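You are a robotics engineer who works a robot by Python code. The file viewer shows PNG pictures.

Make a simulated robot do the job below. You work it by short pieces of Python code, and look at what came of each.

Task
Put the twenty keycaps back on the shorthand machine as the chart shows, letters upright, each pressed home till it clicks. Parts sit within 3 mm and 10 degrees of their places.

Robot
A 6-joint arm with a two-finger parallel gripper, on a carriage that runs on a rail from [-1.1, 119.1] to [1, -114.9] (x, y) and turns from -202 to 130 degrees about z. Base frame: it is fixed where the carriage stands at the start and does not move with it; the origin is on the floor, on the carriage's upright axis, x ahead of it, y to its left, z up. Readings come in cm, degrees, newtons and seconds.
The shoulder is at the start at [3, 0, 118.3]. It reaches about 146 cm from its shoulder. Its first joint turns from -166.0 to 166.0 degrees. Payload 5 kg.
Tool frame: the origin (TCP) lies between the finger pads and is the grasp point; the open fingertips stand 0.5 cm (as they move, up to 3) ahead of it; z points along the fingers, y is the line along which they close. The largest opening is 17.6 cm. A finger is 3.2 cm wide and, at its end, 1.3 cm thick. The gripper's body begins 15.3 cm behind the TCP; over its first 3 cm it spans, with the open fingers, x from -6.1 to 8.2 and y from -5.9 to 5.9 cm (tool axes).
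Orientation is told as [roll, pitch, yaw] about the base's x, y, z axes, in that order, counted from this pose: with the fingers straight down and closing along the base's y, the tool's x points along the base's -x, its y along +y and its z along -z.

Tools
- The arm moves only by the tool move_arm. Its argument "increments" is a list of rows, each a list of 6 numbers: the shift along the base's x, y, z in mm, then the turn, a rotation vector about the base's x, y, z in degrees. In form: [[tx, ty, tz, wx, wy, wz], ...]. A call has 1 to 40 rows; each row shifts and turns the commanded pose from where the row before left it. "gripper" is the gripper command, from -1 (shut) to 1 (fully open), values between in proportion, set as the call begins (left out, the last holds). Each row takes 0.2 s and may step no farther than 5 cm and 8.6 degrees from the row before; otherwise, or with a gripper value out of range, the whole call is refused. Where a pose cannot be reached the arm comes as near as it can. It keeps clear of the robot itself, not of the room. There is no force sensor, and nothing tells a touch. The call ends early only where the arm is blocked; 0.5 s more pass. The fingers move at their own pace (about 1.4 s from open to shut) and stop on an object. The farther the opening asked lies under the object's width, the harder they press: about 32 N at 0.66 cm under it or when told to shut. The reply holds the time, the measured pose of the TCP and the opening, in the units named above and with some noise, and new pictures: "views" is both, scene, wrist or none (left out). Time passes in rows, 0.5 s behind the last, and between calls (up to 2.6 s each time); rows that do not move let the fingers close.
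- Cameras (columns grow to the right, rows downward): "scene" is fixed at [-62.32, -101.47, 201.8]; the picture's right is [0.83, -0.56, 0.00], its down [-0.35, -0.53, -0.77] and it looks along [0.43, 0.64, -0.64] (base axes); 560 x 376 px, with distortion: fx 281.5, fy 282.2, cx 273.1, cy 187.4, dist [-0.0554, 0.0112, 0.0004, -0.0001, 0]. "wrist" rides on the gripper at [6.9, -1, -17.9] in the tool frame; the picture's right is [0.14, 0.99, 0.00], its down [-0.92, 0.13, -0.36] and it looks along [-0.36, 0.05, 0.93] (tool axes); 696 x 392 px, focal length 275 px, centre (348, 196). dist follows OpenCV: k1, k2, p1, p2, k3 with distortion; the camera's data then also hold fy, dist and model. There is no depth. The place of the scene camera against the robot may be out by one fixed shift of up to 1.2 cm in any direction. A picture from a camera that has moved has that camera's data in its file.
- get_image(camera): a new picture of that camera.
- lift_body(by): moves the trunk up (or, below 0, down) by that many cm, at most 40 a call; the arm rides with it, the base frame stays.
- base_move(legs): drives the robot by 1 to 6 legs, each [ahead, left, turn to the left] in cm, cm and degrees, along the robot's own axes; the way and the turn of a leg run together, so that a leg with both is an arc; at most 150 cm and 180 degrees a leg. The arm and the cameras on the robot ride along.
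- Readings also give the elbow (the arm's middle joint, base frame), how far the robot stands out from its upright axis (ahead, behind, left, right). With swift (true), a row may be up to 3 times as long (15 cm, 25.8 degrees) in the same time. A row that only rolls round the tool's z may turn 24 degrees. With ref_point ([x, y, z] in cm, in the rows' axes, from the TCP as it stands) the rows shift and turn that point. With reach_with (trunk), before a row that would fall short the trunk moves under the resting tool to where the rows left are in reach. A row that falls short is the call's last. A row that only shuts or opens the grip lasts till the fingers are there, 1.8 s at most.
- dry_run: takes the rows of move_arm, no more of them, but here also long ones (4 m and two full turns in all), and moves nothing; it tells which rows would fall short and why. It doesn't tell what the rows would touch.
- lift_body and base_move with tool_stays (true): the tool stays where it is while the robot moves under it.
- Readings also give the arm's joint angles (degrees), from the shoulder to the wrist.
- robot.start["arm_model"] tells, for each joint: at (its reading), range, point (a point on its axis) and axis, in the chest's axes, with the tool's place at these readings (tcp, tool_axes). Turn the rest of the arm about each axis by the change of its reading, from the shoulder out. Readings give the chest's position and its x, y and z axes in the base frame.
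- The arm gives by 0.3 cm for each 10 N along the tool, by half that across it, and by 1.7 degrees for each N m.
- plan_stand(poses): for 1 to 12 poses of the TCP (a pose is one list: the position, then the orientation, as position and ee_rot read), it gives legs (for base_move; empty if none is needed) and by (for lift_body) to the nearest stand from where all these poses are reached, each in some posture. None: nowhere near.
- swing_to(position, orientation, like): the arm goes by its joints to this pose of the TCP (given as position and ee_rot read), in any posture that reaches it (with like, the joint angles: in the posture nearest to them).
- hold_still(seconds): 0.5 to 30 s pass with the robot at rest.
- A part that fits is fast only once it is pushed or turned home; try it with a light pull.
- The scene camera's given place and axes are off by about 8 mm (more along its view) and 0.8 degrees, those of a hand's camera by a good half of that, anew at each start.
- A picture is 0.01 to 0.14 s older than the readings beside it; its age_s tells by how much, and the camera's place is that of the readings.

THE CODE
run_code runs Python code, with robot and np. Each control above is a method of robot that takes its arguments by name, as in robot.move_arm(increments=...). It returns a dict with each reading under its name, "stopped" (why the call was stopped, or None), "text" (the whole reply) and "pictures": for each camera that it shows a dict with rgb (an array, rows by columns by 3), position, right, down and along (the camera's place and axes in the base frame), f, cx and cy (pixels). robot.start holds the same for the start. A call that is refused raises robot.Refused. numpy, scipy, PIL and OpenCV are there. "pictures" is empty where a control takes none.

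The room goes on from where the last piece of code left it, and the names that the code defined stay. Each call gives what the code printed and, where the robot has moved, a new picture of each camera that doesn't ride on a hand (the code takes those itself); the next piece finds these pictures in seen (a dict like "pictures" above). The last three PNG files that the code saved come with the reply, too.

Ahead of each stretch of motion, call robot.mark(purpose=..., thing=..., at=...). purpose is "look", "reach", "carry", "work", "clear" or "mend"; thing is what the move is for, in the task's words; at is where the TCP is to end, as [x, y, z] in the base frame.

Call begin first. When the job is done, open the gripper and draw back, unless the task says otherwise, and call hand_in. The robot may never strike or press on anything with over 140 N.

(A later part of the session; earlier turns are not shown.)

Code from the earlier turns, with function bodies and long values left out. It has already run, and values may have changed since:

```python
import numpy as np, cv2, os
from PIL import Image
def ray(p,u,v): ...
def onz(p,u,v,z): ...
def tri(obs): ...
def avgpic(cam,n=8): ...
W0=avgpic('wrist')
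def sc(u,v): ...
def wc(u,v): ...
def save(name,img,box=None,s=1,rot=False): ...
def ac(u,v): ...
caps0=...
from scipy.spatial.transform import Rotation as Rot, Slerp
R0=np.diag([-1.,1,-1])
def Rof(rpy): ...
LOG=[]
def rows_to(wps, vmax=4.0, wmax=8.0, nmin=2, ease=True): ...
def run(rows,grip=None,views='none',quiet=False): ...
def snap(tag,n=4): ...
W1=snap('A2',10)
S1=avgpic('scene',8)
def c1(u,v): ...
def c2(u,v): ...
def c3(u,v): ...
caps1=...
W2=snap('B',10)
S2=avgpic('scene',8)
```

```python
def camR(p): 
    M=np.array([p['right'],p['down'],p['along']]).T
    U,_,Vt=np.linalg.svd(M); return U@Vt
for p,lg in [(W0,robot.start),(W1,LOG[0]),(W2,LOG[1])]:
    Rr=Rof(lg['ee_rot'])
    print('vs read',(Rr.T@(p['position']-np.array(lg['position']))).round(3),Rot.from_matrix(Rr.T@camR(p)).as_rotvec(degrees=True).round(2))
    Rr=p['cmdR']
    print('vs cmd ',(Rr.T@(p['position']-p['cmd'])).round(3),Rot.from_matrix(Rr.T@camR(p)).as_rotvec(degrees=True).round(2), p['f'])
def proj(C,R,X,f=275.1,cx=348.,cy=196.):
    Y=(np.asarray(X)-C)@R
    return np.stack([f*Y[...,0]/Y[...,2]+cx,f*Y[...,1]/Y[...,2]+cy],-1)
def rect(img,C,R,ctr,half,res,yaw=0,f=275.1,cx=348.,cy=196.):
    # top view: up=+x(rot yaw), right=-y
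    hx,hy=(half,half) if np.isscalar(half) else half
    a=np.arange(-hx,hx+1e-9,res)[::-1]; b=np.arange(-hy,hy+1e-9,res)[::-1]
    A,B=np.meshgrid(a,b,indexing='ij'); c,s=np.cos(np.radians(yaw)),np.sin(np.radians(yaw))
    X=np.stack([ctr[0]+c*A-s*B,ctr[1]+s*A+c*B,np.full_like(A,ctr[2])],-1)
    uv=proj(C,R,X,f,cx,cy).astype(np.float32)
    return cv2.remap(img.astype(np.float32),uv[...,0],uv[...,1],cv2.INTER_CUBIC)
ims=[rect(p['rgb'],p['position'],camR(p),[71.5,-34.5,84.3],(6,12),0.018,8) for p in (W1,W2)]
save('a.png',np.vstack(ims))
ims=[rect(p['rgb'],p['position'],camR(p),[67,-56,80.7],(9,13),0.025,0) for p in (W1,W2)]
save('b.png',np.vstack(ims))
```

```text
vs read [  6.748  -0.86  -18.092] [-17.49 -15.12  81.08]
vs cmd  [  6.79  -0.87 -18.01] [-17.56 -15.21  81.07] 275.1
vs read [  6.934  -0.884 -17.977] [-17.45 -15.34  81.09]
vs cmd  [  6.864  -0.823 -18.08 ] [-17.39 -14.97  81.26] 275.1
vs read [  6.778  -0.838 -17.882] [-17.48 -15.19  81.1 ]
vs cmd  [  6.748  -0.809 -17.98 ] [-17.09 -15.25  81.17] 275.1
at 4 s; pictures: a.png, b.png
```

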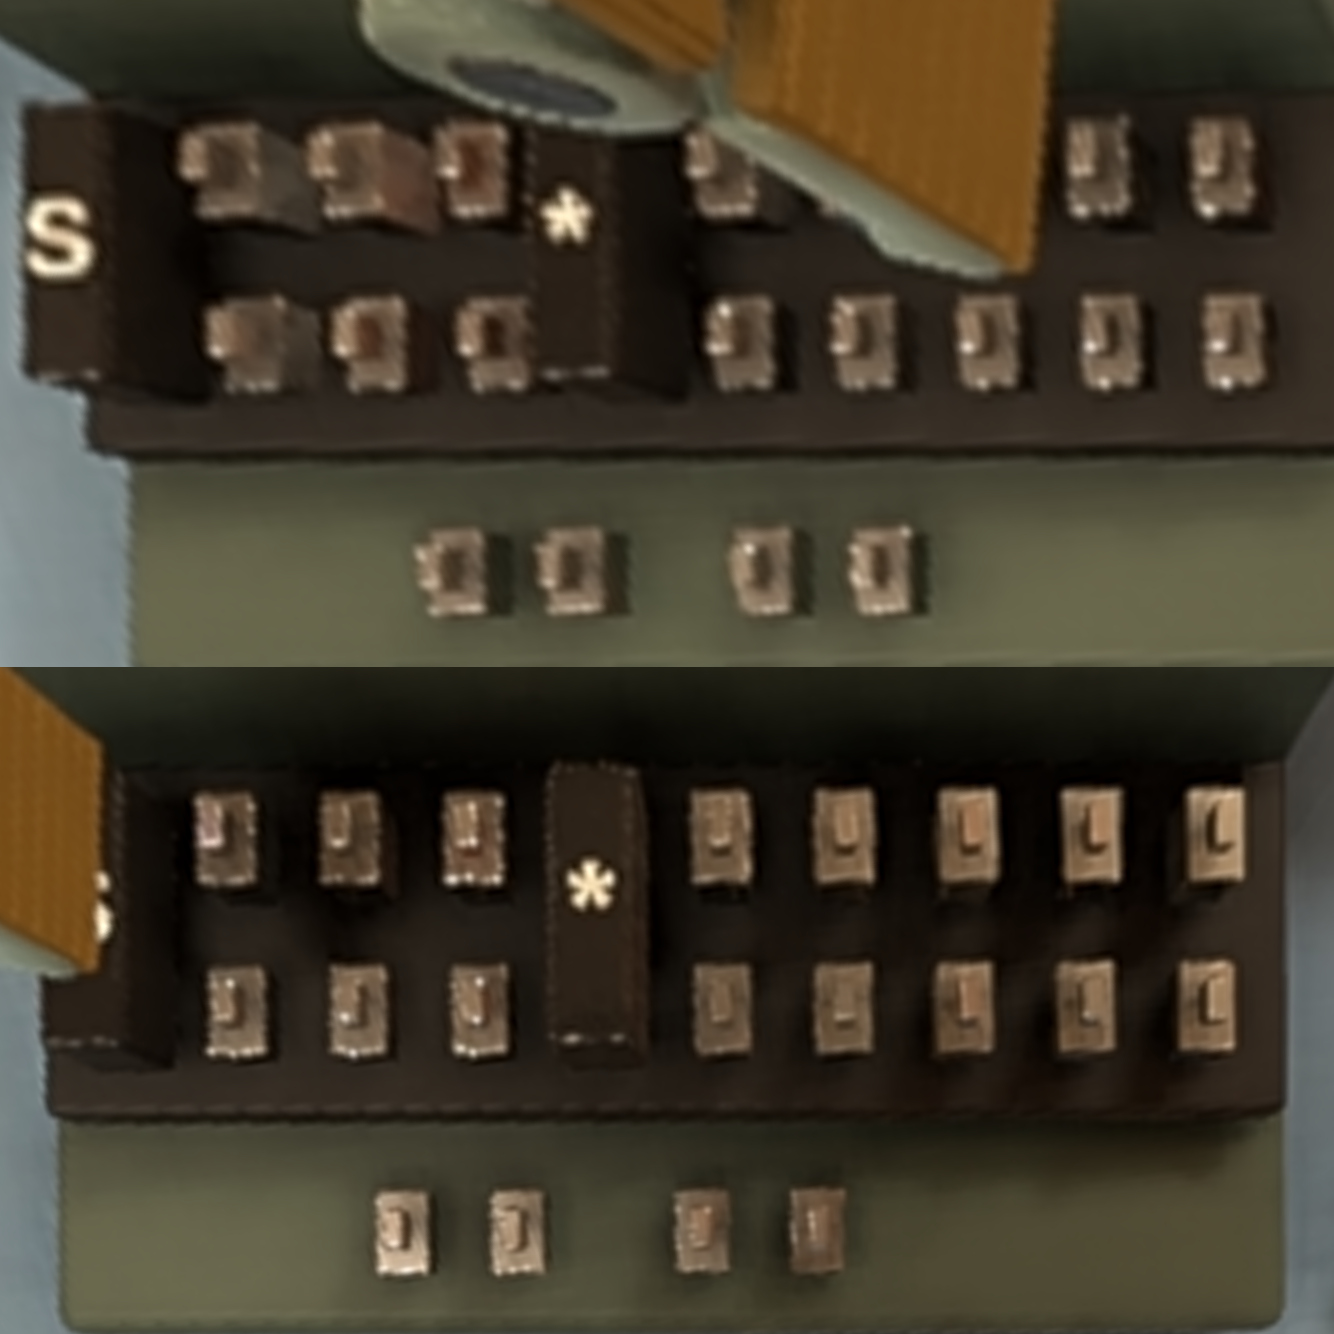

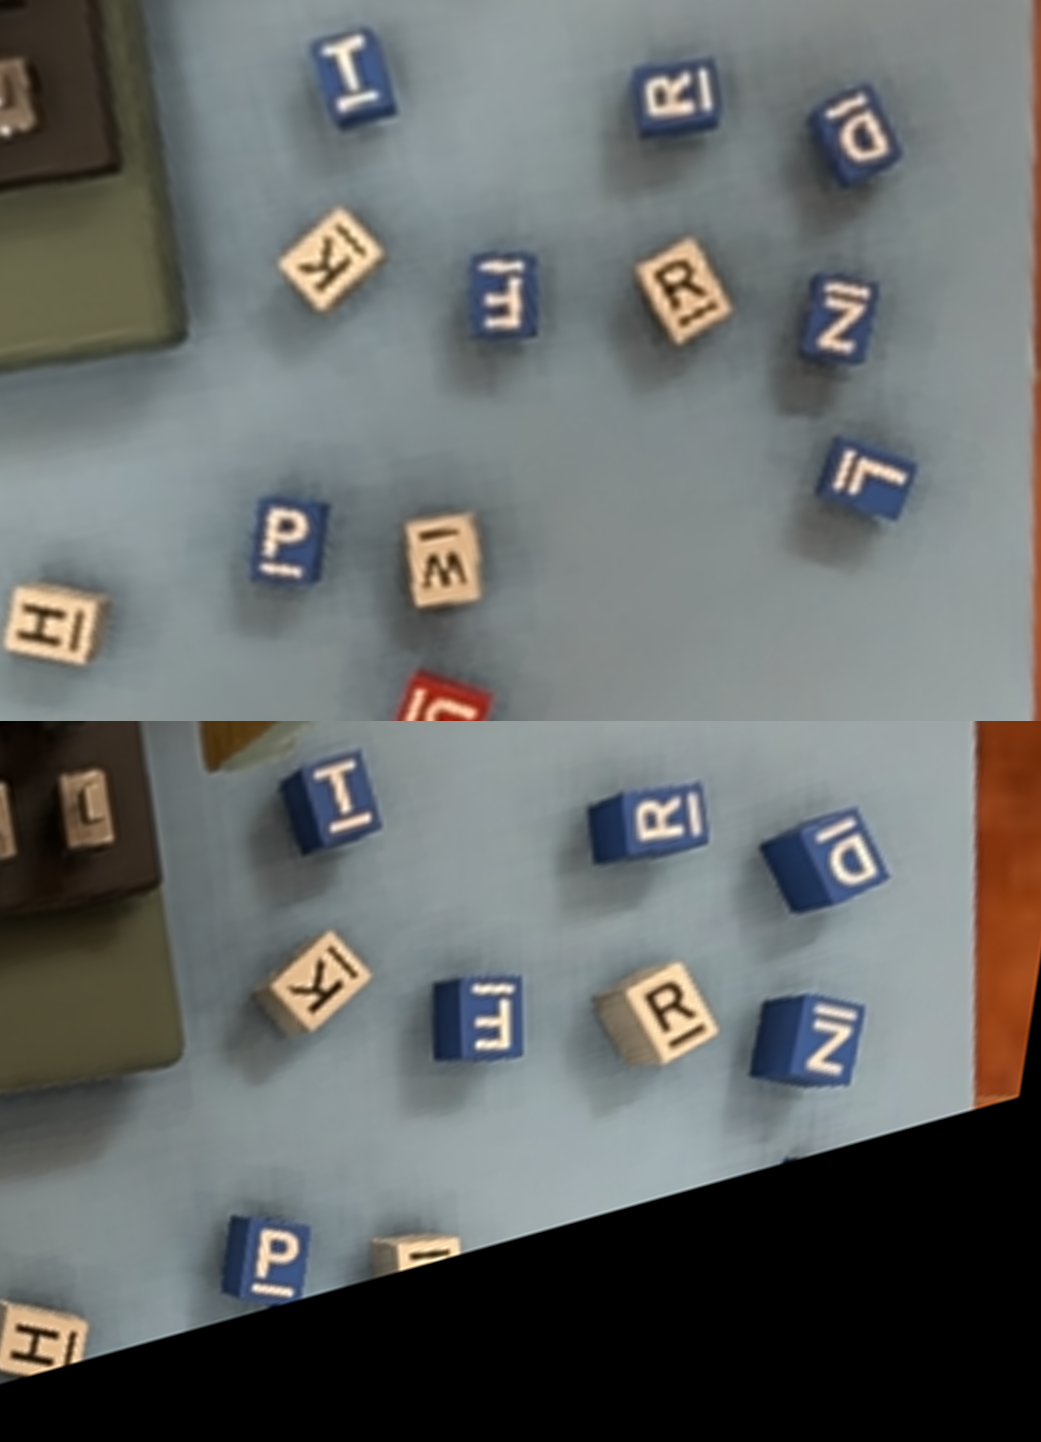

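```python
from PIL import ImageDraw
names=list(caps1)
P0={k:onz(W1,*c1(*caps1[k]),80.9) for k in names}
tiles=[]
for k in names:
    t=np.clip(rect(W1['rgb'],W1['position'],camR(W1),P0[k],2.0,0.016),0,255).astype(np.uint8)
    im=Image.fromarray(t); ImageDraw.Draw(im).text((3,3),k,fill=(255,255,0)); tiles.append(np.array(im))
save('a.png',np.vstack([np.hstack(tiles[i*5:i*5+5]) for i in range(4)]))
save('b.png',W2['rgb'],(440,175,560,275),10,True)
save('c.png',W2['rgb'],(120,140,240,240),10,True)
```

```text
at 4 s; pictures: a.png, b.png, c.png
```

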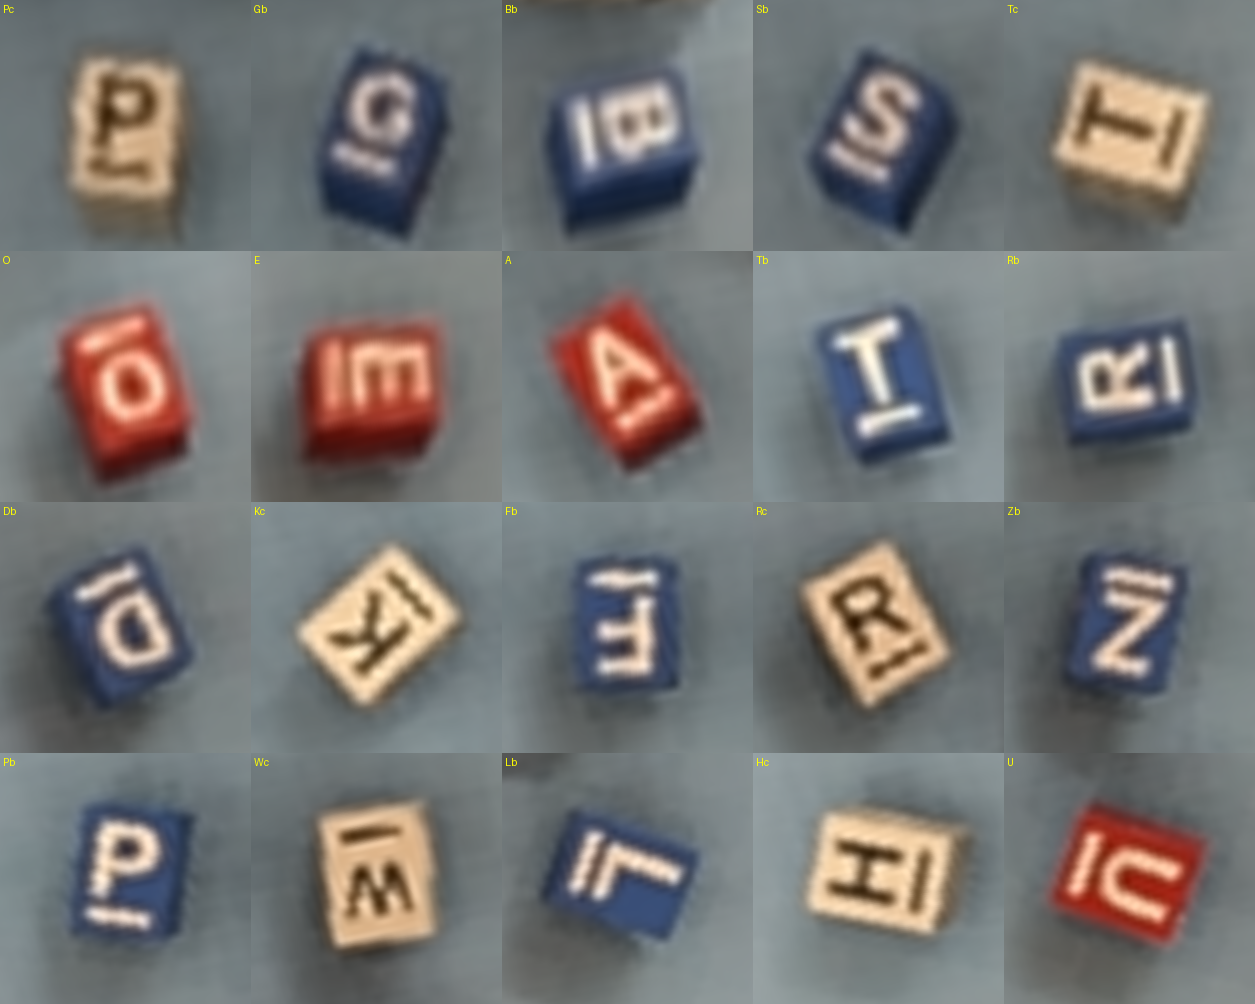

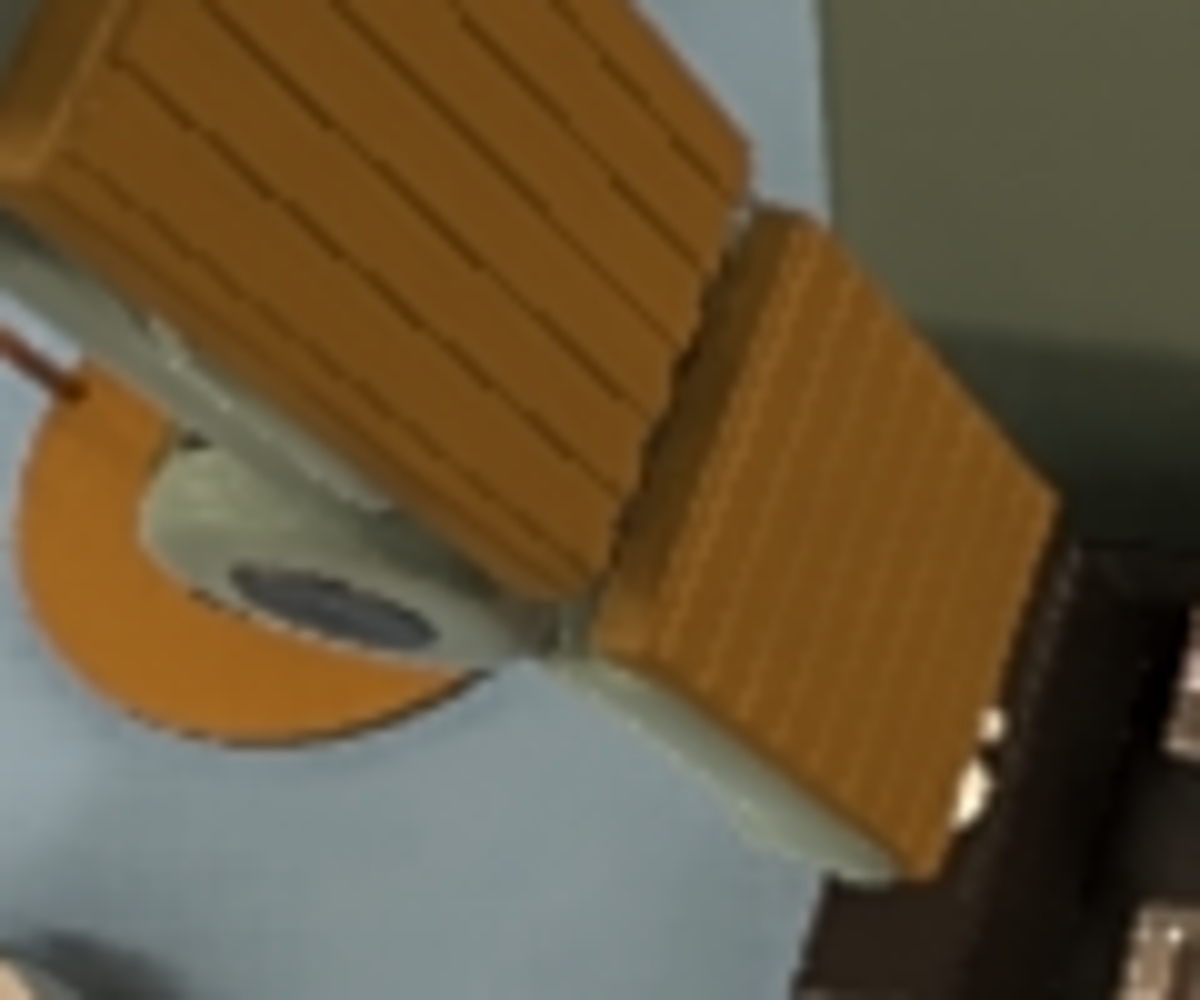

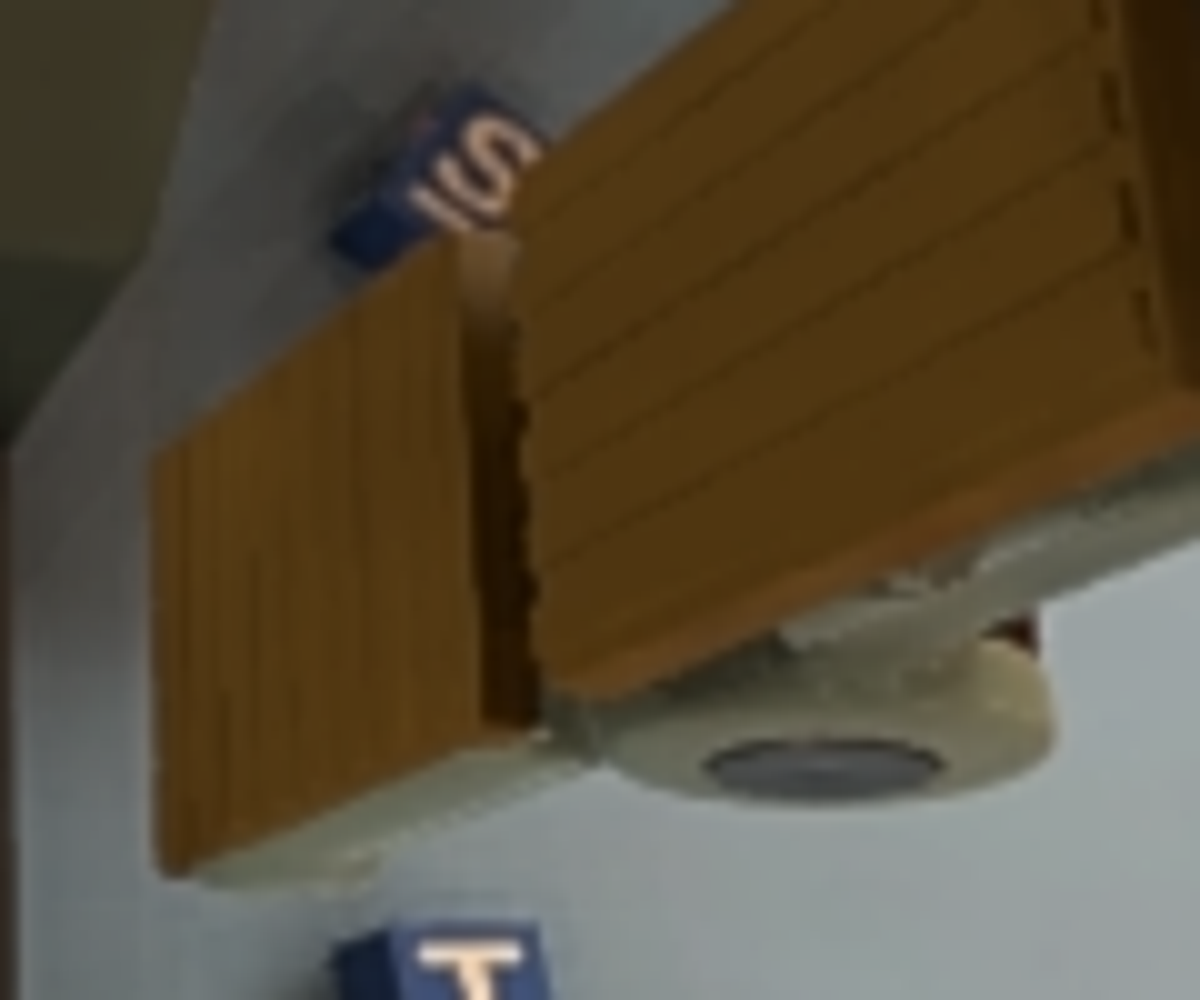

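```python
from scipy.optimize import least_squares
from scipy.ndimage import map_coordinates, gaussian_filter
from scipy.spatial import ConvexHull
yaw0={'Pc':-3,'Gb':-20,'Bb':-80,'Sb':-33,'Tc':75,'O':-162,'E':-85,'A':33,'Tb':15,'Rb':96,'Db':-150,'Kc':131,'Fb':180,'Rc':30,'Zb':172,'Pb':-7,'Wc':-173,'Lb':-110,'Hc':82,'U':-110}
color={k:('r' if len(k)==1 else k[1]) for k in names}
# nominal mount
Mt0=np.array([6.80,-0.86,-17.96]); MR0=Rot.from_rotvec([-17.47,-15.21,81.09],degrees=True).as_matrix()
def Rz(a):
    c,s=np.cos(np.radians(a)),np.sin(np.radians(a)); return np.array([[c,-s,0],[s,c,0],[0,0,1]])
def rv(v): return Rot.from_rotvec(v,degrees=True).as_matrix()
SG=np.array([[1,1],[1,-1],[-1,-1],[-1,1]])
def capverts(x,y,yaw,zt,dims):
    lt,wt,lb,wb,h=dims
    V=np.vstack([np.c_[SG*[lt/2,wt/2],np.zeros(4)],np.c_[SG*[lb/2,wb/2],-h*np.ones(4)]])
    return V@Rz(yaw).T+[x,y,zt]
def chan(img,c):
    R,G,B=[img[...,i] for i in range(3)]
    if c=='b': return -(R+G)/2
    if c=='c': return R-B
    if c=='r': return R-G
    if c=='l': return (R+G+B)/3
    if c=='d': return -(R+G+B)/3
def edge_meas(ch,a,b,ctr,rng=2.0,segs=((0.15,0.5),(0.5,0.85)),ming=6):
    # find the edge (bright inside -> dark outside) near image segment a-b
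    t=b-a; L=np.linalg.norm(t); t=t/L; n=np.array([t[1],-t[0]])
    if n@((a+b)/2-ctr)<0: n=-n
    out=[]
    if L<3: return out
    if L<7: segs=((0.25,0.75),)
    ds=np.arange(-rng-0.6,rng+0.61,0.1)
    for s0,s1 in segs:
        ss=np.linspace(s0,s1,max(3,int(L*(s1-s0)*2)))
        P=a+ss[:,None,None]*(b-a)+ds[None,:,None]*n
        if P[...,0].min()<1 or P[...,1].min()<1 or P[...,0].max()>694 or P[...,1].max()>390: continue
        pr=map_coordinates(ch,[P[...,1],P[...,0]],order=3,prefilter=False).mean(0)
        g=pr[:-12]-pr[12:]; dd=ds[6:-6]
        i=np.argmax(g)
        if i==0 or i==len(g)-1 or g[i]<ming: continue
        d=dd[i]+0.1*0.5*(g[i-1]-g[i+1])/(g[i-1]-2*g[i]+g[i+1])
        out.append((a+(s0+s1)/2*(b-a)+d*n,g[i]))
    return out
from scipy.ndimage import spline_filter
def getch(p,c):
    d=p.setdefault('ch',{})
    if c not in d: d[c]=spline_filter(chan(p['rgb'].astype(np.float64),c),3)
    return d[c]
def sil_meas(p,C,R,V,c,rng=2.0):
    uv=proj(C,R,V); h=ConvexHull(uv).vertices; out=[]
    for i,j in zip(h,np.roll(h,-1)):
        for q,g in edge_meas(getch(p,c),uv[i],uv[j],uv.mean(0),rng,ming=12): out.append((i,j,q))
    return out
def line_res(uv,I,J,Q):
    a=uv[I];t=uv[J]-a;t=t/np.linalg.norm(t,axis=1)[:,None]
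    return (Q-a)[:,0]*t[:,1]-(Q-a)[:,1]*t[:,0]
def fitcap(p,C,R,k,x0,zt,dims,its=(2.5,1.5,1.2)):
    x=np.array(x0,float)
    for rng in its:
        m=sil_meas(p,C,R,capverts(*x,zt,dims),color[k],rng)
        if len(m)<5: return None,m,9
        I,J,Q=[np.array(z) for z in zip(*m)]
        s=least_squares(lambda x:line_res(proj(C,R,capverts(*x,zt,dims)),I,J,Q),x,loss='soft_l1',f_scale=0.3); x=s.x
    return x,m,np.sqrt(np.mean(s.fun**2))
dims=[2.05,1.6,2.1,1.65,1.4]
vis={0:names,1:names,2:['Pc','Tb','Rb','Db','Kc','Fb','Rc','Zb','Pb']}
BP=[W0,W1,W2]
MEAS={}
for i,p in enumerate(BP):
    for k in vis[i]:
        if i==0: X=onz(p,*ac(*caps0[k]),80.9)
        elif i==1: X=P0[k]
        else: X=P0[k]+[-0.1,0.25,0]
        x,m,e=fitcap(p,p['position'],camR(p),k,[X[0],X[1],yaw0[k]],80.9,dims)
        MEAS[i,k]=m; print(i,k,None if x is None else x.round(2),len(m),round(e,2))
```

```text
0 Pc [ 89.66 -51.25  -1.07] 6 0.3
0 Gb [ 89.56 -55.78 -14.59] 7 0.15
0 Bb [ 90.63 -64.96 -73.41] 6 0.24
0 Sb [ 84.14 -51.23 -24.59] 8 0.27
0 Tc [ 83.96 -55.6   79.93] 6 0.27
0 O [  85.74  -60.89 -163.05] 8 0.41
0 E [ 85.2  -66.28 -88.93] 8 0.5
0 A [ 79.88 -52.66  29.19] 8 0.11
0 Tb [ 74.34 -51.98  17.04] 8 0.17
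0 Rb [ 73.75 -60.12 101.8 ] 7 0.27
0 Db [  72.89  -64.71 -154.63] 10 0.12
0 Kc [ 69.8  -51.42 128.86] 8 0.66
0 Fb [ 68.81 -55.81 181.7 ] 9 0.15
0 Rc [ 68.99 -60.32  25.56] 10 0.47
0 Zb [ 68.22 -64.31 170.15] 9 0.13
0 Pb [ 62.58 -50.34  -4.06] 10 0.2
0 Wc [  62.18  -54.27 -173.02] 8 0.48
0 Lb [  64.15  -64.95 -111.4 ] 8 0.23
0 Hc [ 60.51 -44.45  72.54] 10 0.39
0 U [  58.21  -54.21 -109.44] 8 0.42
1 Pc [ 89.5  -51.01  -0.16] 10 0.44
1 Gb [ 89.33 -55.55 -14.11] 10 0.36
1 Bb [ 90.44 -64.69 -78.35] 8 0.23
1 Sb [ 83.95 -50.99 -26.39] 10 0.39
1 Tc [ 83.88 -55.35  77.21] 9 0.44
1 O [  85.37  -60.65 -169.55] 7 0.41
1 E [ 85.04 -66.05 -95.06] 10 0.5
1 A [ 79.43 -52.57  29.45] 8 0.21
1 Tb [ 74.18 -51.76  15.84] 8 0.21
1 Rb [ 73.64 -59.92  99.37] 8 0.32
1 Db [  72.69  -64.38 -154.32] 6 0.09
1 Kc [ 69.59 -51.19 131.38] 8 0.54
1 Fb [ 68.65 -55.54 181.36] 8 0.04
1 Rc [ 68.78 -60.1   29.29] 8 0.14
1 Zb [ 68.09 -64.   167.49] 7 0.17
1 Pb [ 62.43 -50.12  -5.42] 8 0.38
1 Wc [  61.97  -54.03 -174.32] 8 0.14
1 Lb [  63.97  -64.7  -108.97] 6 0.2
1 Hc [ 60.36 -44.27  84.47] 8 0.52
1 U [  58.09  -54.   -111.31] 7 0.36
2 Pc [ 89.22 -50.78 -11.15] 6 0.27
2 Tb [ 74.1  -51.55  20.59] 11 0.51
2 Rb [ 73.53 -59.49 100.97] 11 0.67
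2 Db [  72.58  -63.9  -157.81] 10 0.44
2 Kc [ 69.49 -50.95 126.4 ] 7 0.32
2 Fb [ 68.61 -55.33 183.31] 10 0.34
2 Rc [ 68.73 -59.79  23.06] 11 0.53
2 Zb [ 68.04 -63.74 172.61] 10 0.37
2 Pb [ 62.46 -49.92  -9.3 ] 7 0.26
at 4 s; pictures: none, as the robot has not moved
```

```python
def cc(box,s,u,v): return np.array([box[2]-(u+.5)/s-.5, box[3]-(v+.5)/s-.5])
bl=(440,175,560,275); br=(120,140,240,240)
FING=[((-1,1,0),cc(bl,10,1061,497)),((1,1,0),cc(bl,10,934,882)),((-1,1,1),cc(bl,10,818,220)),((1,1,1),cc(bl,10,655,667)),
      ((-1,-1,0),cc(br,10,151,461)),((1,-1,0),cc(br,10,159,881)),((-1,-1,1),cc(br,10,456,234)),((1,-1,1),cc(br,10,483,737))]
slots={'Tc':(1,3),'Pc':(1,2),'Hc':(1,1),'Kc':(0,3),'Wc':(0,2),'Rc':(0,1),'Fb':(1,-1),'Pb':(1,-2),'Lb':(1,-3),'Tb':(1,-4),'Db':(1,-5),'Rb':(0,-1),'Bb':(0,-2),'Gb':(0,-3),'Sb':(0,-4),'Zb':(0,-5),'A':(2,0),'O':(2,1),'E':(2,2),'U':(2,3)}
# machine params: x,y,yaw,pitch,xu,zu,zl,xv,zv,yA,yO,yE,yU,bl,bw
mach=np.array([72.65,-33.3,8,2.2,3.0,84.7,84.3,-4.5,82.6,3.3,1.1,-2.2,-4.4,1.6,1.0])
def slotloc(k,m):
    r,c=slots[k]
    if r==2: return np.array([-1.5+m[7],m[9+c],m[8]])
    return np.array([-1.5+(m[4] if r else 0),c*m[3],m[5] if r else m[6]])
def slotpos(k,m): return Rz(m[2])@slotloc(k,m)+[m[0],m[1],0]
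def blockverts(k,m): return np.c_[SG*[m[13]/2,m[14]/2],np.zeros(4)]@Rz(m[2]).T+slotpos(k,m)
# hand picks of block centres from the rectified stills
def fromrect(p,u,v):
    a=6-v*0.018;b=12-u*0.018;X=Rz(8)@[a,b,0]+[71.5,-34.5,84.3]
    return proj(p['position'],camR(p),X)
pk1={'Tc':(227,170),'Pc':(354,170),'Hc':(479,170),'Fb':(728,170),'Tb':(1100,167),'Db':(1224,167),'Kc':(251,343),'Wc':(375,343),'Rb':(745,343),'Bb':(868,342),'Gb':(990,342),'Sb':(1113,341),'Zb':(1236,341),'A':(459,571),'O':(579,571),'E':(766,570),'U':(885,570)}
pk2={'Tc':(227,840),'Pc':(351,839),'Hc':(475,839),'Fb':(722,837),'Pb':(845,836),'Lb':(969,836),'Tb':(1093,835),'Db':(1216,835),'Kc':(237,1011),'Wc':(359,1010),'Rc':(481,1010),'Rb':(723,1008),'Bb':(844,1008),'Gb':(965,1007),'Sb':(1086,1007),'Zb':(1208,1006),'A':(404,1233),'O':(519,1232),'E':(702,1231),'U':(818,1231)}
PT=[(1,k,fromrect(W1,*uv)) for k,uv in pk1.items()]+[(2,k,fromrect(W2,uv[0],uv[1]-667)) for k,uv in pk2.items()]
def toolpose(p):  # tool pose implied by the picture's camera data and the nominal mount
    R=camR(p)@MR0.T; return np.array(p['position'])-R@Mt0,R
def campose(p,mt,d=None):
    t,R=toolpose(p)
    if d is not None: t=t+d[:3]; R=rv(d[3:])@R
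    return t+R@(Mt0+mt[:3]), R@rv(mt[3:])@MR0
def unpack(z):
    o={};i=0
    for n,l in [('mt',6),('d',6*len(BP)),('caps',60),('dims',5),('zt',1),('mach',15),('fing',3)]:
        o[n]=z[i:i+l];i+=l
    o['d']=o['d'].reshape(-1,6);o['caps']=o['caps'].reshape(-1,3);return o
def res(z,detail=False):
    o=unpack(z);out={}
    cams=[campose(p,o['mt'],o['d'][i]) for i,p in enumerate(BP)]
    rr=[]
    for (i,k),m in MEAS.items():
        if len(m)==0: continue
        I,J,Q=[np.array(z) for z in zip(*m)]
        rr.append(line_res(proj(*cams[i],capverts(*o['caps'][names.index(k)],o['zt'][0],o['dims'])),I,J,Q)/0.25)
    out['caps']=np.concatenate(rr)
    out['stem']=np.concatenate([(proj(*cams[i],slotpos(k,o['mach']))-q)/0.2 for i,k,q in PT])
    fw,fz,fl=o['fing']
    out['fing']=np.concatenate([(proj(Mt0+o['mt'][:3],rv(o['mt'][3:])@MR0,np.array([s[0]*fw/2,s[1]*8.79,fz-s[2]*fl]))-q)/0.4 for s,q in FING])
    out['prior']=np.r_[o['mt']/[.4,.4,.4,.5,.5,.5],(o['d']/[.04,.04,.04,.08,.08,.08]).ravel(),(fw-3.2)/.2,(fz-.5)/.1,(o['mach'][13:]-[1.6,1])]
    return out if detail else np.concatenate(list(out.values()))
z=np.r_[np.zeros(6+18),np.array([[*P0[k][:2],yaw0[k]] for k in names]).ravel(),dims,80.9,mach,3.2,.5,4.5]
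for it in range(3):
    s=least_squares(res,z,loss='soft_l1',f_scale=1.5,x_scale='jac');z=s.x;o=unpack(z)
    for (i,k) in MEAS:
        MEAS[i,k]=sil_meas(BP[i],*campose(BP[i],o['mt'],o['d'][i]),capverts(*o['caps'][names.index(k)],o['zt'][0],o['dims']),color[k],1.2)
np.set_printoptions(suppress=True,precision=3,linewidth=150)
sd=unpack(np.sqrt(np.diag(np.linalg.inv(s.jac.T@s.jac))))
for k in o: print(k,o[k], sd[k] if k not in('caps','d') else '')
for k,v in res(z,True).items(): print(k,np.sqrt(np.mean(v**2)))
print(res(z,True)['fing']*.4)
```

```text
mt [-0.054  0.198 -0.591  0.16   0.281 -0.438] [0.032 0.033 0.112 0.079 0.093 0.076]
d [[-0.023  0.027  0.032  0.062 -0.078  0.004]
 [ 0.141  0.005 -0.056  0.004 -0.021 -0.029]
 [-0.04  -0.034  0.013 -0.055  0.024  0.03 ]] 
caps [[  89.53   -50.706   -5.41 ]
 [  89.415  -55.263  -17.37 ]
 [  90.528  -64.453  -74.46 ]
 [  83.976  -50.733  -25.974]
 [  83.981  -55.111   73.32 ]
 [  85.571  -60.455 -162.892]
 [  85.213  -65.852  -89.565]
 [  79.502  -52.32    32.279]
 [  74.165  -51.553   16.959]
 [  73.703  -59.749   98.314]
 [  72.819  -64.327 -154.179]
 [  69.54   -51.076  130.955]
 [  68.641  -55.409  181.91 ]
 [  68.814  -59.995   28.201]
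 [  68.143  -63.946  170.05 ]
 [  62.385  -49.992   -7.174]
 [  61.952  -53.938 -173.796]
 [  64.069  -64.66  -108.244]
 [  60.247  -44.103   80.886]
 [  57.977  -53.923 -108.458]] 
dims [2.097 1.566 2.035 1.554 1.223] [0.013 0.016 0.014 0.017 0.017]
zt [81.042] [0.137]
mach [ 72.669 -32.903   8.748   2.248   3.003  84.586  84.133  -3.995  82.764   4.056   1.799  -1.771  -4.037   1.6     1.   ] [0.059 0.055 0.096 0.006 0.013 0.133 0.133 0.015 0.139 0.024 0.022 0.019 0.021 1.    1.   ]
fing [3.144 0.527 4.111] [0.03  0.101 0.052]
caps 1.010430200270152
stem 0.6077500804561609
fing 1.3808258732505991
prior 0.9256602487575466
[ 0.679 -0.885  0.079 -0.564 -0.352  0.807 -0.108  0.336 -0.814 -0.623 -0.696 -0.346  0.619  0.396  0.366  0.288]
at 4 s; pictures: none, as the robot has not moved
```

```python
def enh(img,g=0.6): return 255*(np.clip(img,0,255)/255)**g
save('a.png',enh(W1['rgb']),(390,110,470,320),6,True)
save('b.png',enh(W2['rgb']),(190,70,290,330),5,True)
save('c.png',enh(W2['rgb']),(235,140,315,200),16,True)
```

```text
at 4 s; pictures: a.png, b.png, c.png
```

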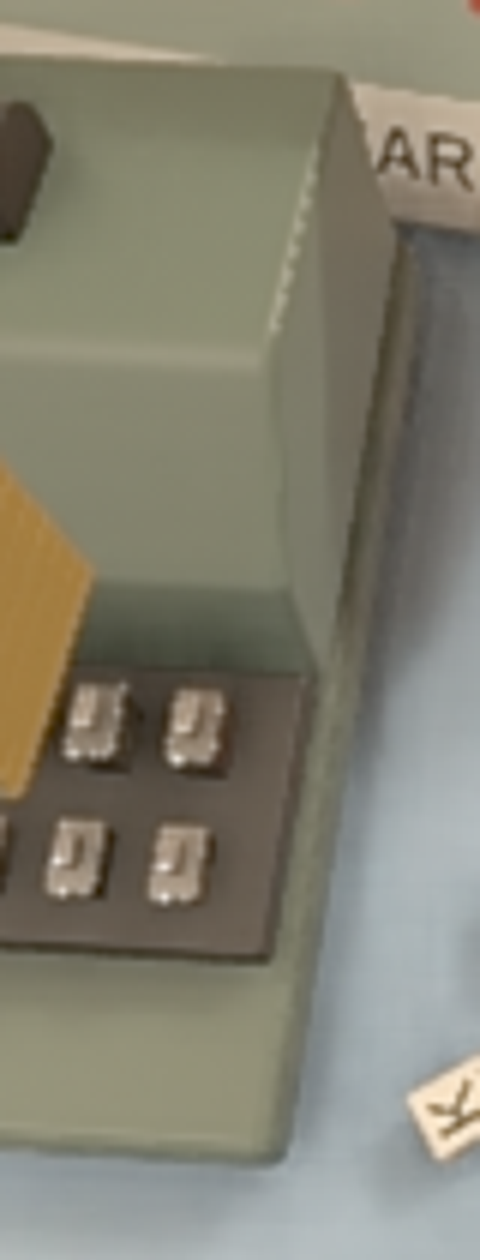

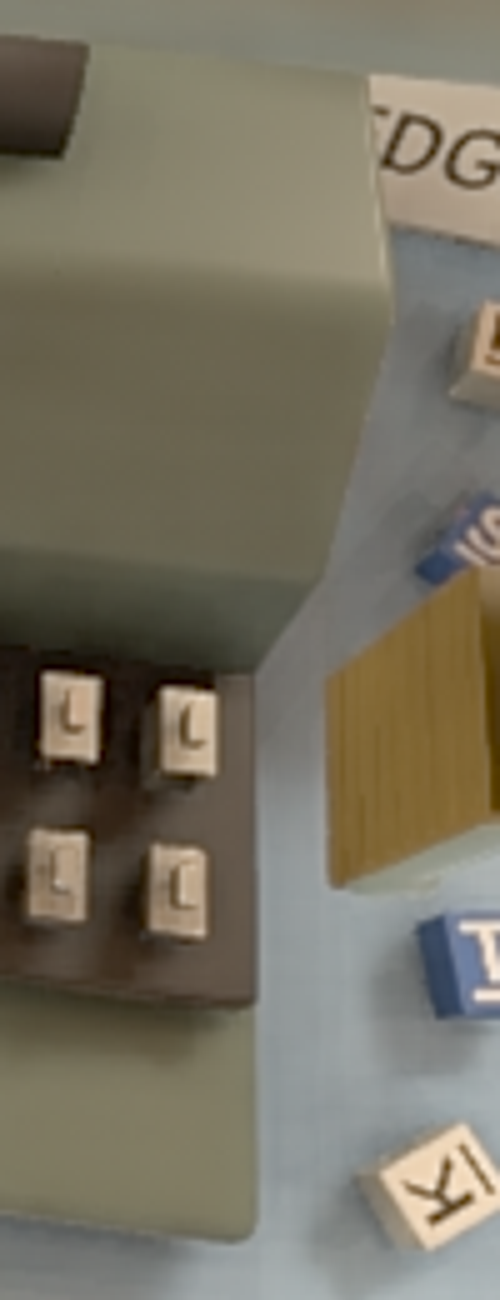

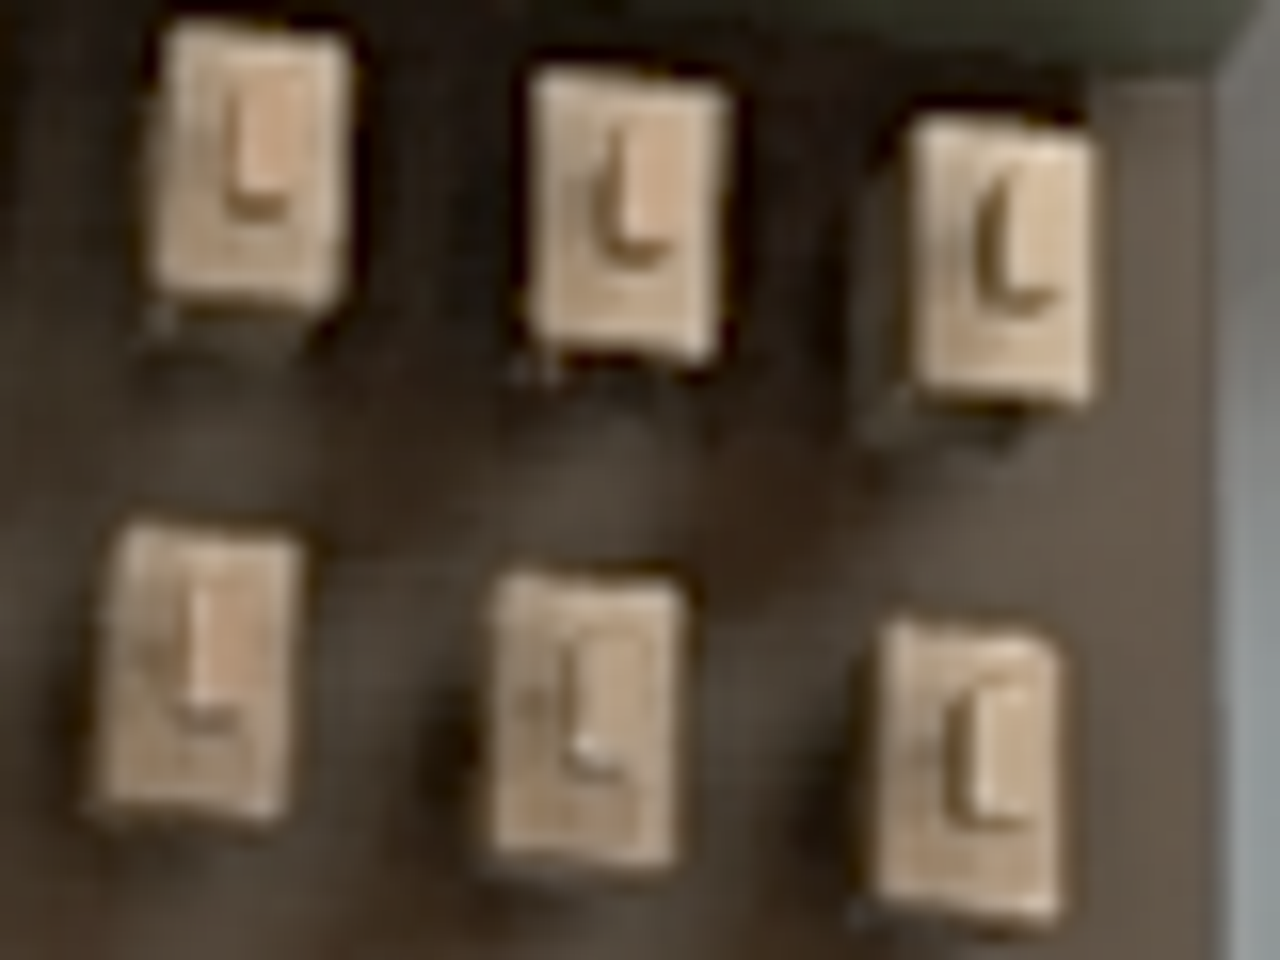

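```python
def cal(p,i=None):
    C,R=campose(p,o['mt'],None if i is None else o['d'][i])
    return {'position':C,'right':R[:,0],'down':R[:,1],'along':R[:,2],'f':275.1,'cx':348.,'cy':196.}
Q=[cal(p,i) for i,p in enumerate(BP)]
mach=o['mach'].copy()
def tom(X): return Rz(-mach[2])@(X-[mach[0],mach[1],0])
b1=(390,110,470,320);b2=(190,70,290,330)
for n,a,b in [('crease',(288,592),(322,577)),('top front',(270,360),(390,300)),('plate back',(303,677),(253,674)),('plate front',(270,955),(256,1003)),('base front',(283,1155),(256,1235)),('roller',(15,240),(62,158))]:
    X,e=tri([(Q[1],*cc(b1,6,*a)),(Q[2],*cc(b2,5,*b))]);print(n,X,tom(X),e)
X,e=tri([(Q[1],*fromrect(W1,566,217)),(Q[2],*fromrect(W2,591,886-667))]);print('star',tom(X),e)
for a,b in [((540,375),(553,1040)),((608,375),(632,1040))]:
    X,e=tri([(Q[1],*fromrect(W1,*a)),(Q[2],*fromrect(W2,b[0],b[1]-667))]);print('star front',tom(X),e)
for k,a,b in [('Rb',(722,335),(722,1000)),('Zb',(1225,332),(1216,998)),('A',(428,565),(397,1228)),('E',(745,565),(702,1225)),('Db',(1210,158),(1226,824))]:
    X,e=tri([(Q[1],*fromrect(W1,*a)),(Q[2],*fromrect(W2,b[0],b[1]-667))]);print('blade',k,tom(X)-slotloc(k,mach),e)
print('chart BR',tri([(Q[0],*ac(1203,232)),(Q[1],*c3(863,262))]))
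print('chart BR on table',onz(Q[1],*c3(863,262),79.8),onz(Q[1],*c3(590,222),79.8))
def sb(u,v): return 390+(u+.5)/10-.5,135+(v+.5)/10-.5
print('scene chart BR',onz(S2,*sb(678,858),79.8))
for n,a,b in [('U',(680,140),(518,585)),('E',(630,130),(462,560))]:
    print(n,tri([(Q[1],*c3(*a)),(S2,*sb(*b))]))
o_,d_=ray(S2,*sb(995,430)); Xb=onz(S2,*sb(678,858),79.8); print('top right of chart if at same y',o_+d_*(Xb[1]-o_[1])/d_[1])
```

```text
crease [ 78.891 -45.314  86.079] [  4.262 -13.213  86.079] [0.08, 0.08]
top front [ 82.582 -44.608  89.417] [  8.018 -13.077  89.417] [0.12, 0.12]
plate back [ 77.99  -45.227  83.242] [  3.385 -12.99   83.242] [0.04, 0.04]
plate front [ 71.55  -46.381  82.832] [ -3.155 -13.151  82.832] [0.0, 0.0]
base front [ 67.572 -47.541  81.296] [ -7.264 -13.693  81.296] [0.0, 0.0]
roller [ 84.098 -38.485  89.492] [10.447 -7.255 89.492] [0.02, 0.02]
star [ 0.329  0.022 85.48 ] [0.0, 0.0]
star front [-2.324  0.756 85.141] [0.03, 0.03]
star front [-2.409 -0.68  85.471] [0.04, 0.04]
blade Rb [-0.028  0.005  0.634] [0.03, 0.03]
blade Zb [0.015 0.011 0.487] [0.02, 0.02]
blade A [ 0.005 -0.111  0.901] [0.0, 0.0]
blade E [ 0.031 -0.028  0.683] [0.02, 0.02]
blade Db [-0.07   0.028  0.651] [0.03, 0.03]
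chart BR (array([ 93.857, -66.159,  79.62 ]), [0.11, 0.11])
chart BR on table [ 93.826 -66.201  79.8  ] [ 92.922 -43.003  79.8  ]
scene chart BR [ 95.743 -67.4    79.8  ]
U (array([ 89.067, -53.17 ,  95.016]), [1.04, 1.04])
E (array([ 87.981, -50.379,  95.721]), [0.73, 0.73])
top right of chart if at same y [109.437 -67.4   106.755]
at 4 s; pictures: none, as the robot has not moved
```

```python
CAP={k:o['caps'][i].copy() for i,k in enumerate(names)}
def gcmd(w): return 2*w/17.58-1
c=CAP['U']
robot.mark(purpose='reach',thing='keycap U',at=[float(c[0]),float(c[1]),83.4])
r=run(rows_to([([c[0],c[1],86.5],Rof([0,0,c[2]+90]))],vmax=3.5),grip=gcmd(3.0))
W3=snap('U hover',6)
save('a.png',W3['rgb'],None,2,True)
save('b.png',enh(W3['rgb'],.8),(268,110,428,270),8,True)
S3=avgpic('scene',4); save('c.png',S3['rgb'],(380,170,470,260),10)
```

```text
t 6.3 pos [58.03, -53.89, 86.72] cmd [ 57.98 -53.92  86.5 ] rot [0.3, -0.2, -18.7] w 3.06 stop None
position [0. 0. 0.]
right [0. 0. 0.]
down [0. 0. 0.]
along [0. 0. 0.]
at 6 s; pictures: scene, a.png, b.png, c.png
```

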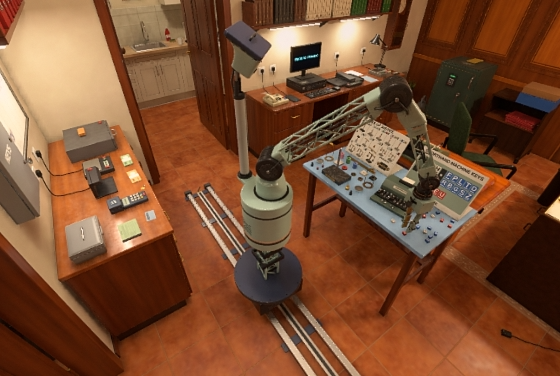

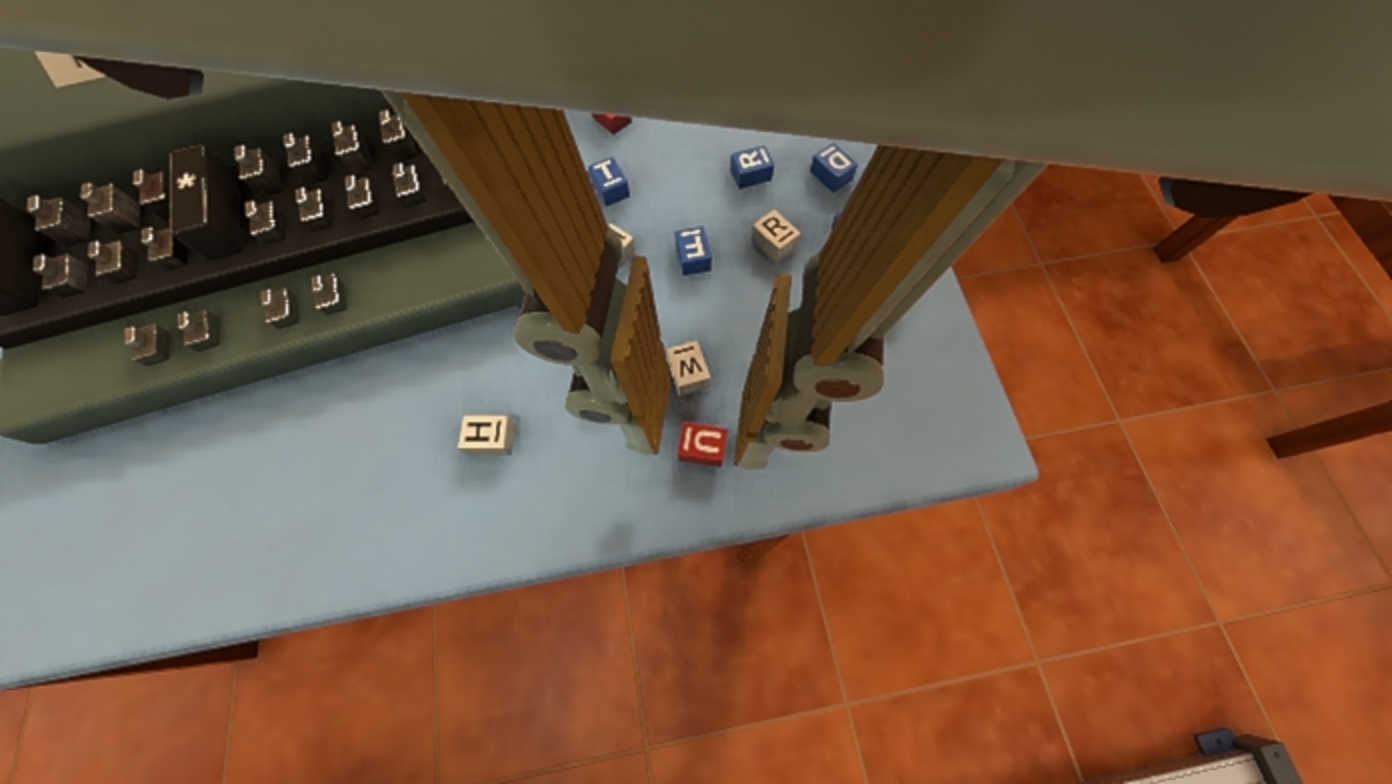

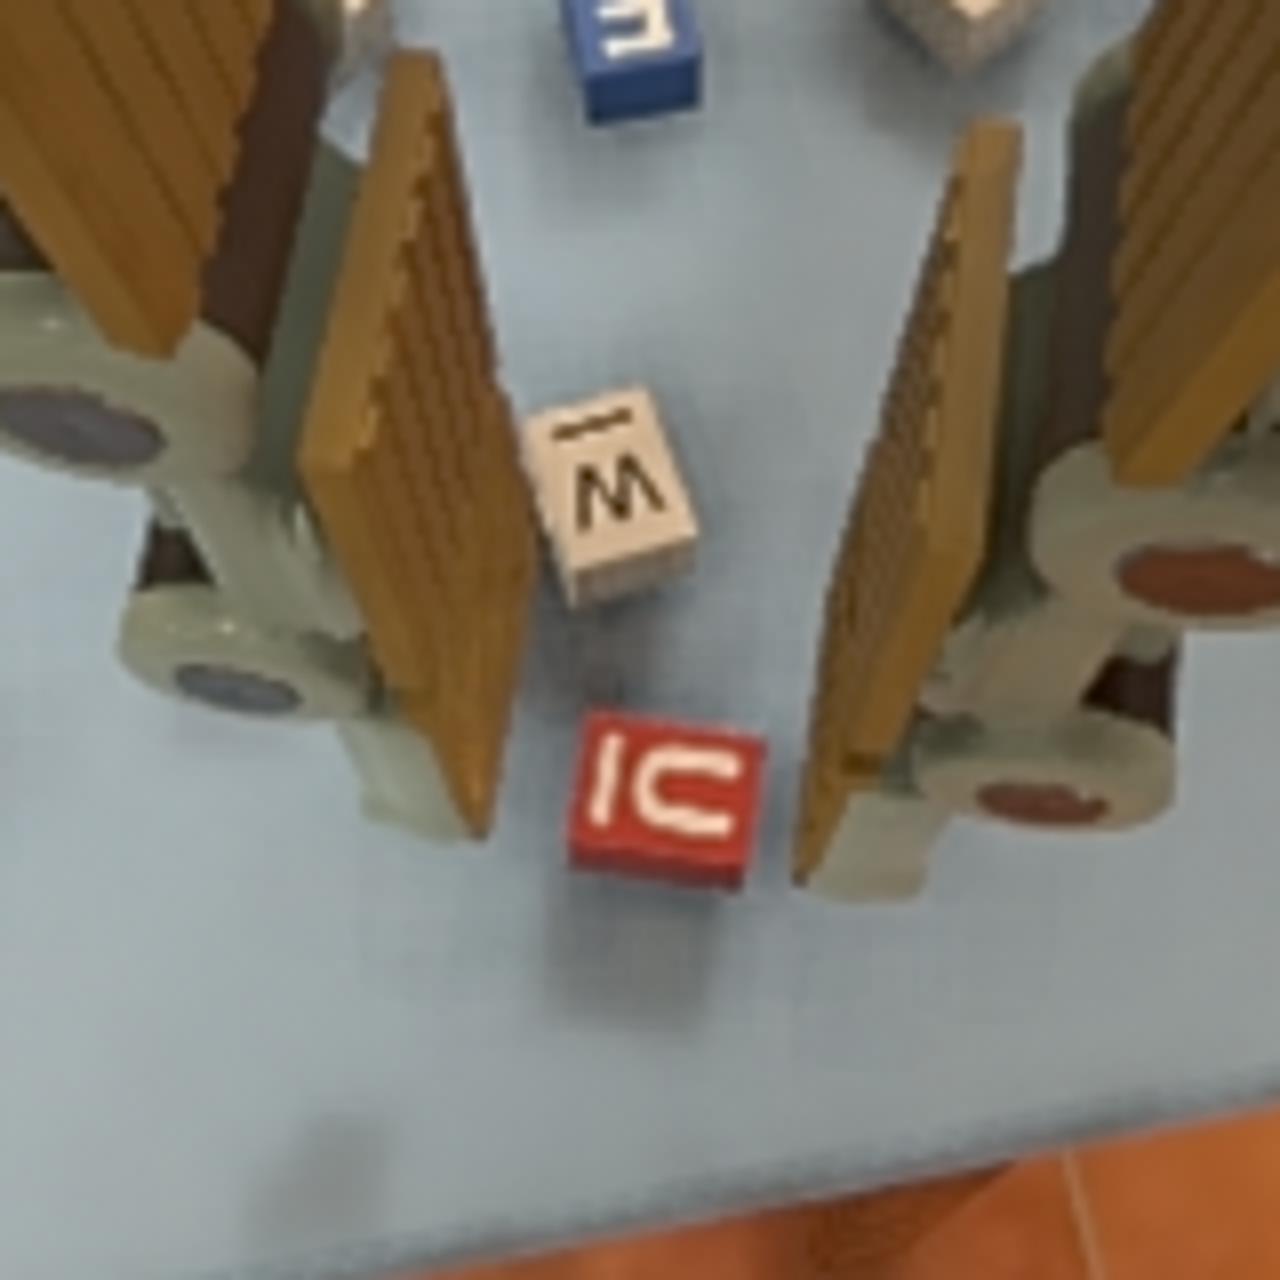

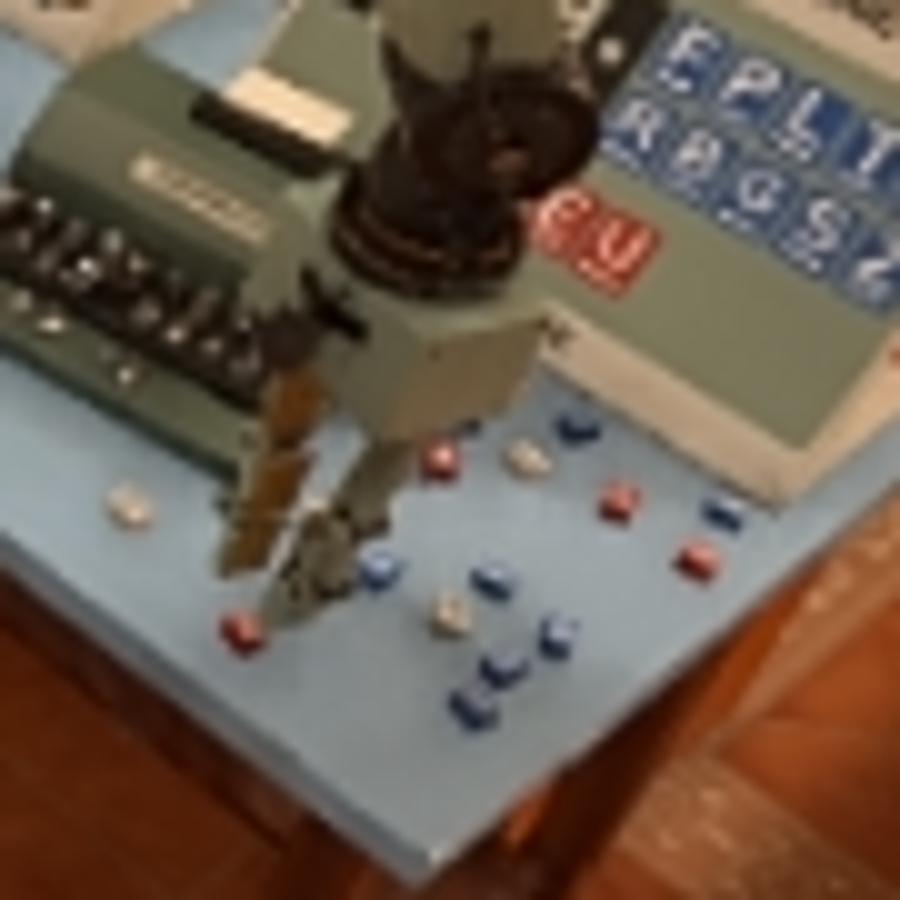

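```python
print(r['text']); print(toolpose(W3)[0], Rot.from_matrix(toolpose(W3)[1]@R0).as_euler('xyz',degrees=True))
def overlay(name,p,polys,box,s,g=0.8,pts=()):
    a=np.clip(enh(p['rgb'],g),0,255).astype(np.uint8)[box[1]:box[3],box[0]:box[2]][::-1,::-1]
    im=Image.fromarray(a).resize((a.shape[1]*s,a.shape[0]*s),Image.BICUBIC); d=ImageDraw.Draw(im)
    f=lambda q:((box[2]-q[0]-.5)*s-.5,(box[3]-q[1]-.5)*s-.5)
    for P in polys: d.line([f(q) for q in list(P)+[P[0]]],fill=(0,255,0),width=1)
    for q in pts: x,y=f(q); d.ellipse([x-2,y-2,x+2,y+2],outline=(255,0,255))
    if name: im.save(name)
    return np.array(im)
def bladeverts(k,m,h=0.6): return np.c_[SG*[.38,.19],np.full(4,h)]@Rz(m[2]).T+slotpos(k,m)
C,R=campose(W3,o['mt'])
overlay('a.png',W3,[proj(C,R,blockverts(k,mach)) for k in names]+[proj(C,R,bladeverts(k,mach)) for k in names],(470,200,696,345),6)
save('b.png',enh(W3['rgb'],.8),(300,150,395,215),14,True)
```

```text
clock: 6.3
position: [58.03, -53.89, 86.72]
ee_rot: [0.3, -0.2, -18.7]
width: 3.06
joint angles: [44.6, 47.1, 0.0, 104.6, 0.7, 28.3, -26.5]
elbow: [38.91, -35.52, 159.25]
joints allow a turn about the tool's z of: [200.0, -140.0]
trunk travel left (down, up): [-15.0, 20.0]
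robot x, y, heading: [0.23, -0.06, -0.1]
stands out: [65.0, 24.7, 142.2, 138.0]
chest position: [0.04, 0.02, 118.28]
chest axes: [[1.0, 0.0001, -0.0001], [-0.0001, 1.0, -0.0001], [0.0001, 0.0001, 1.0]]
[ 57.841 -53.958  86.666] [  0.221  -0.107 -18.679]
at 6 s; pictures: a.png, b.png
```

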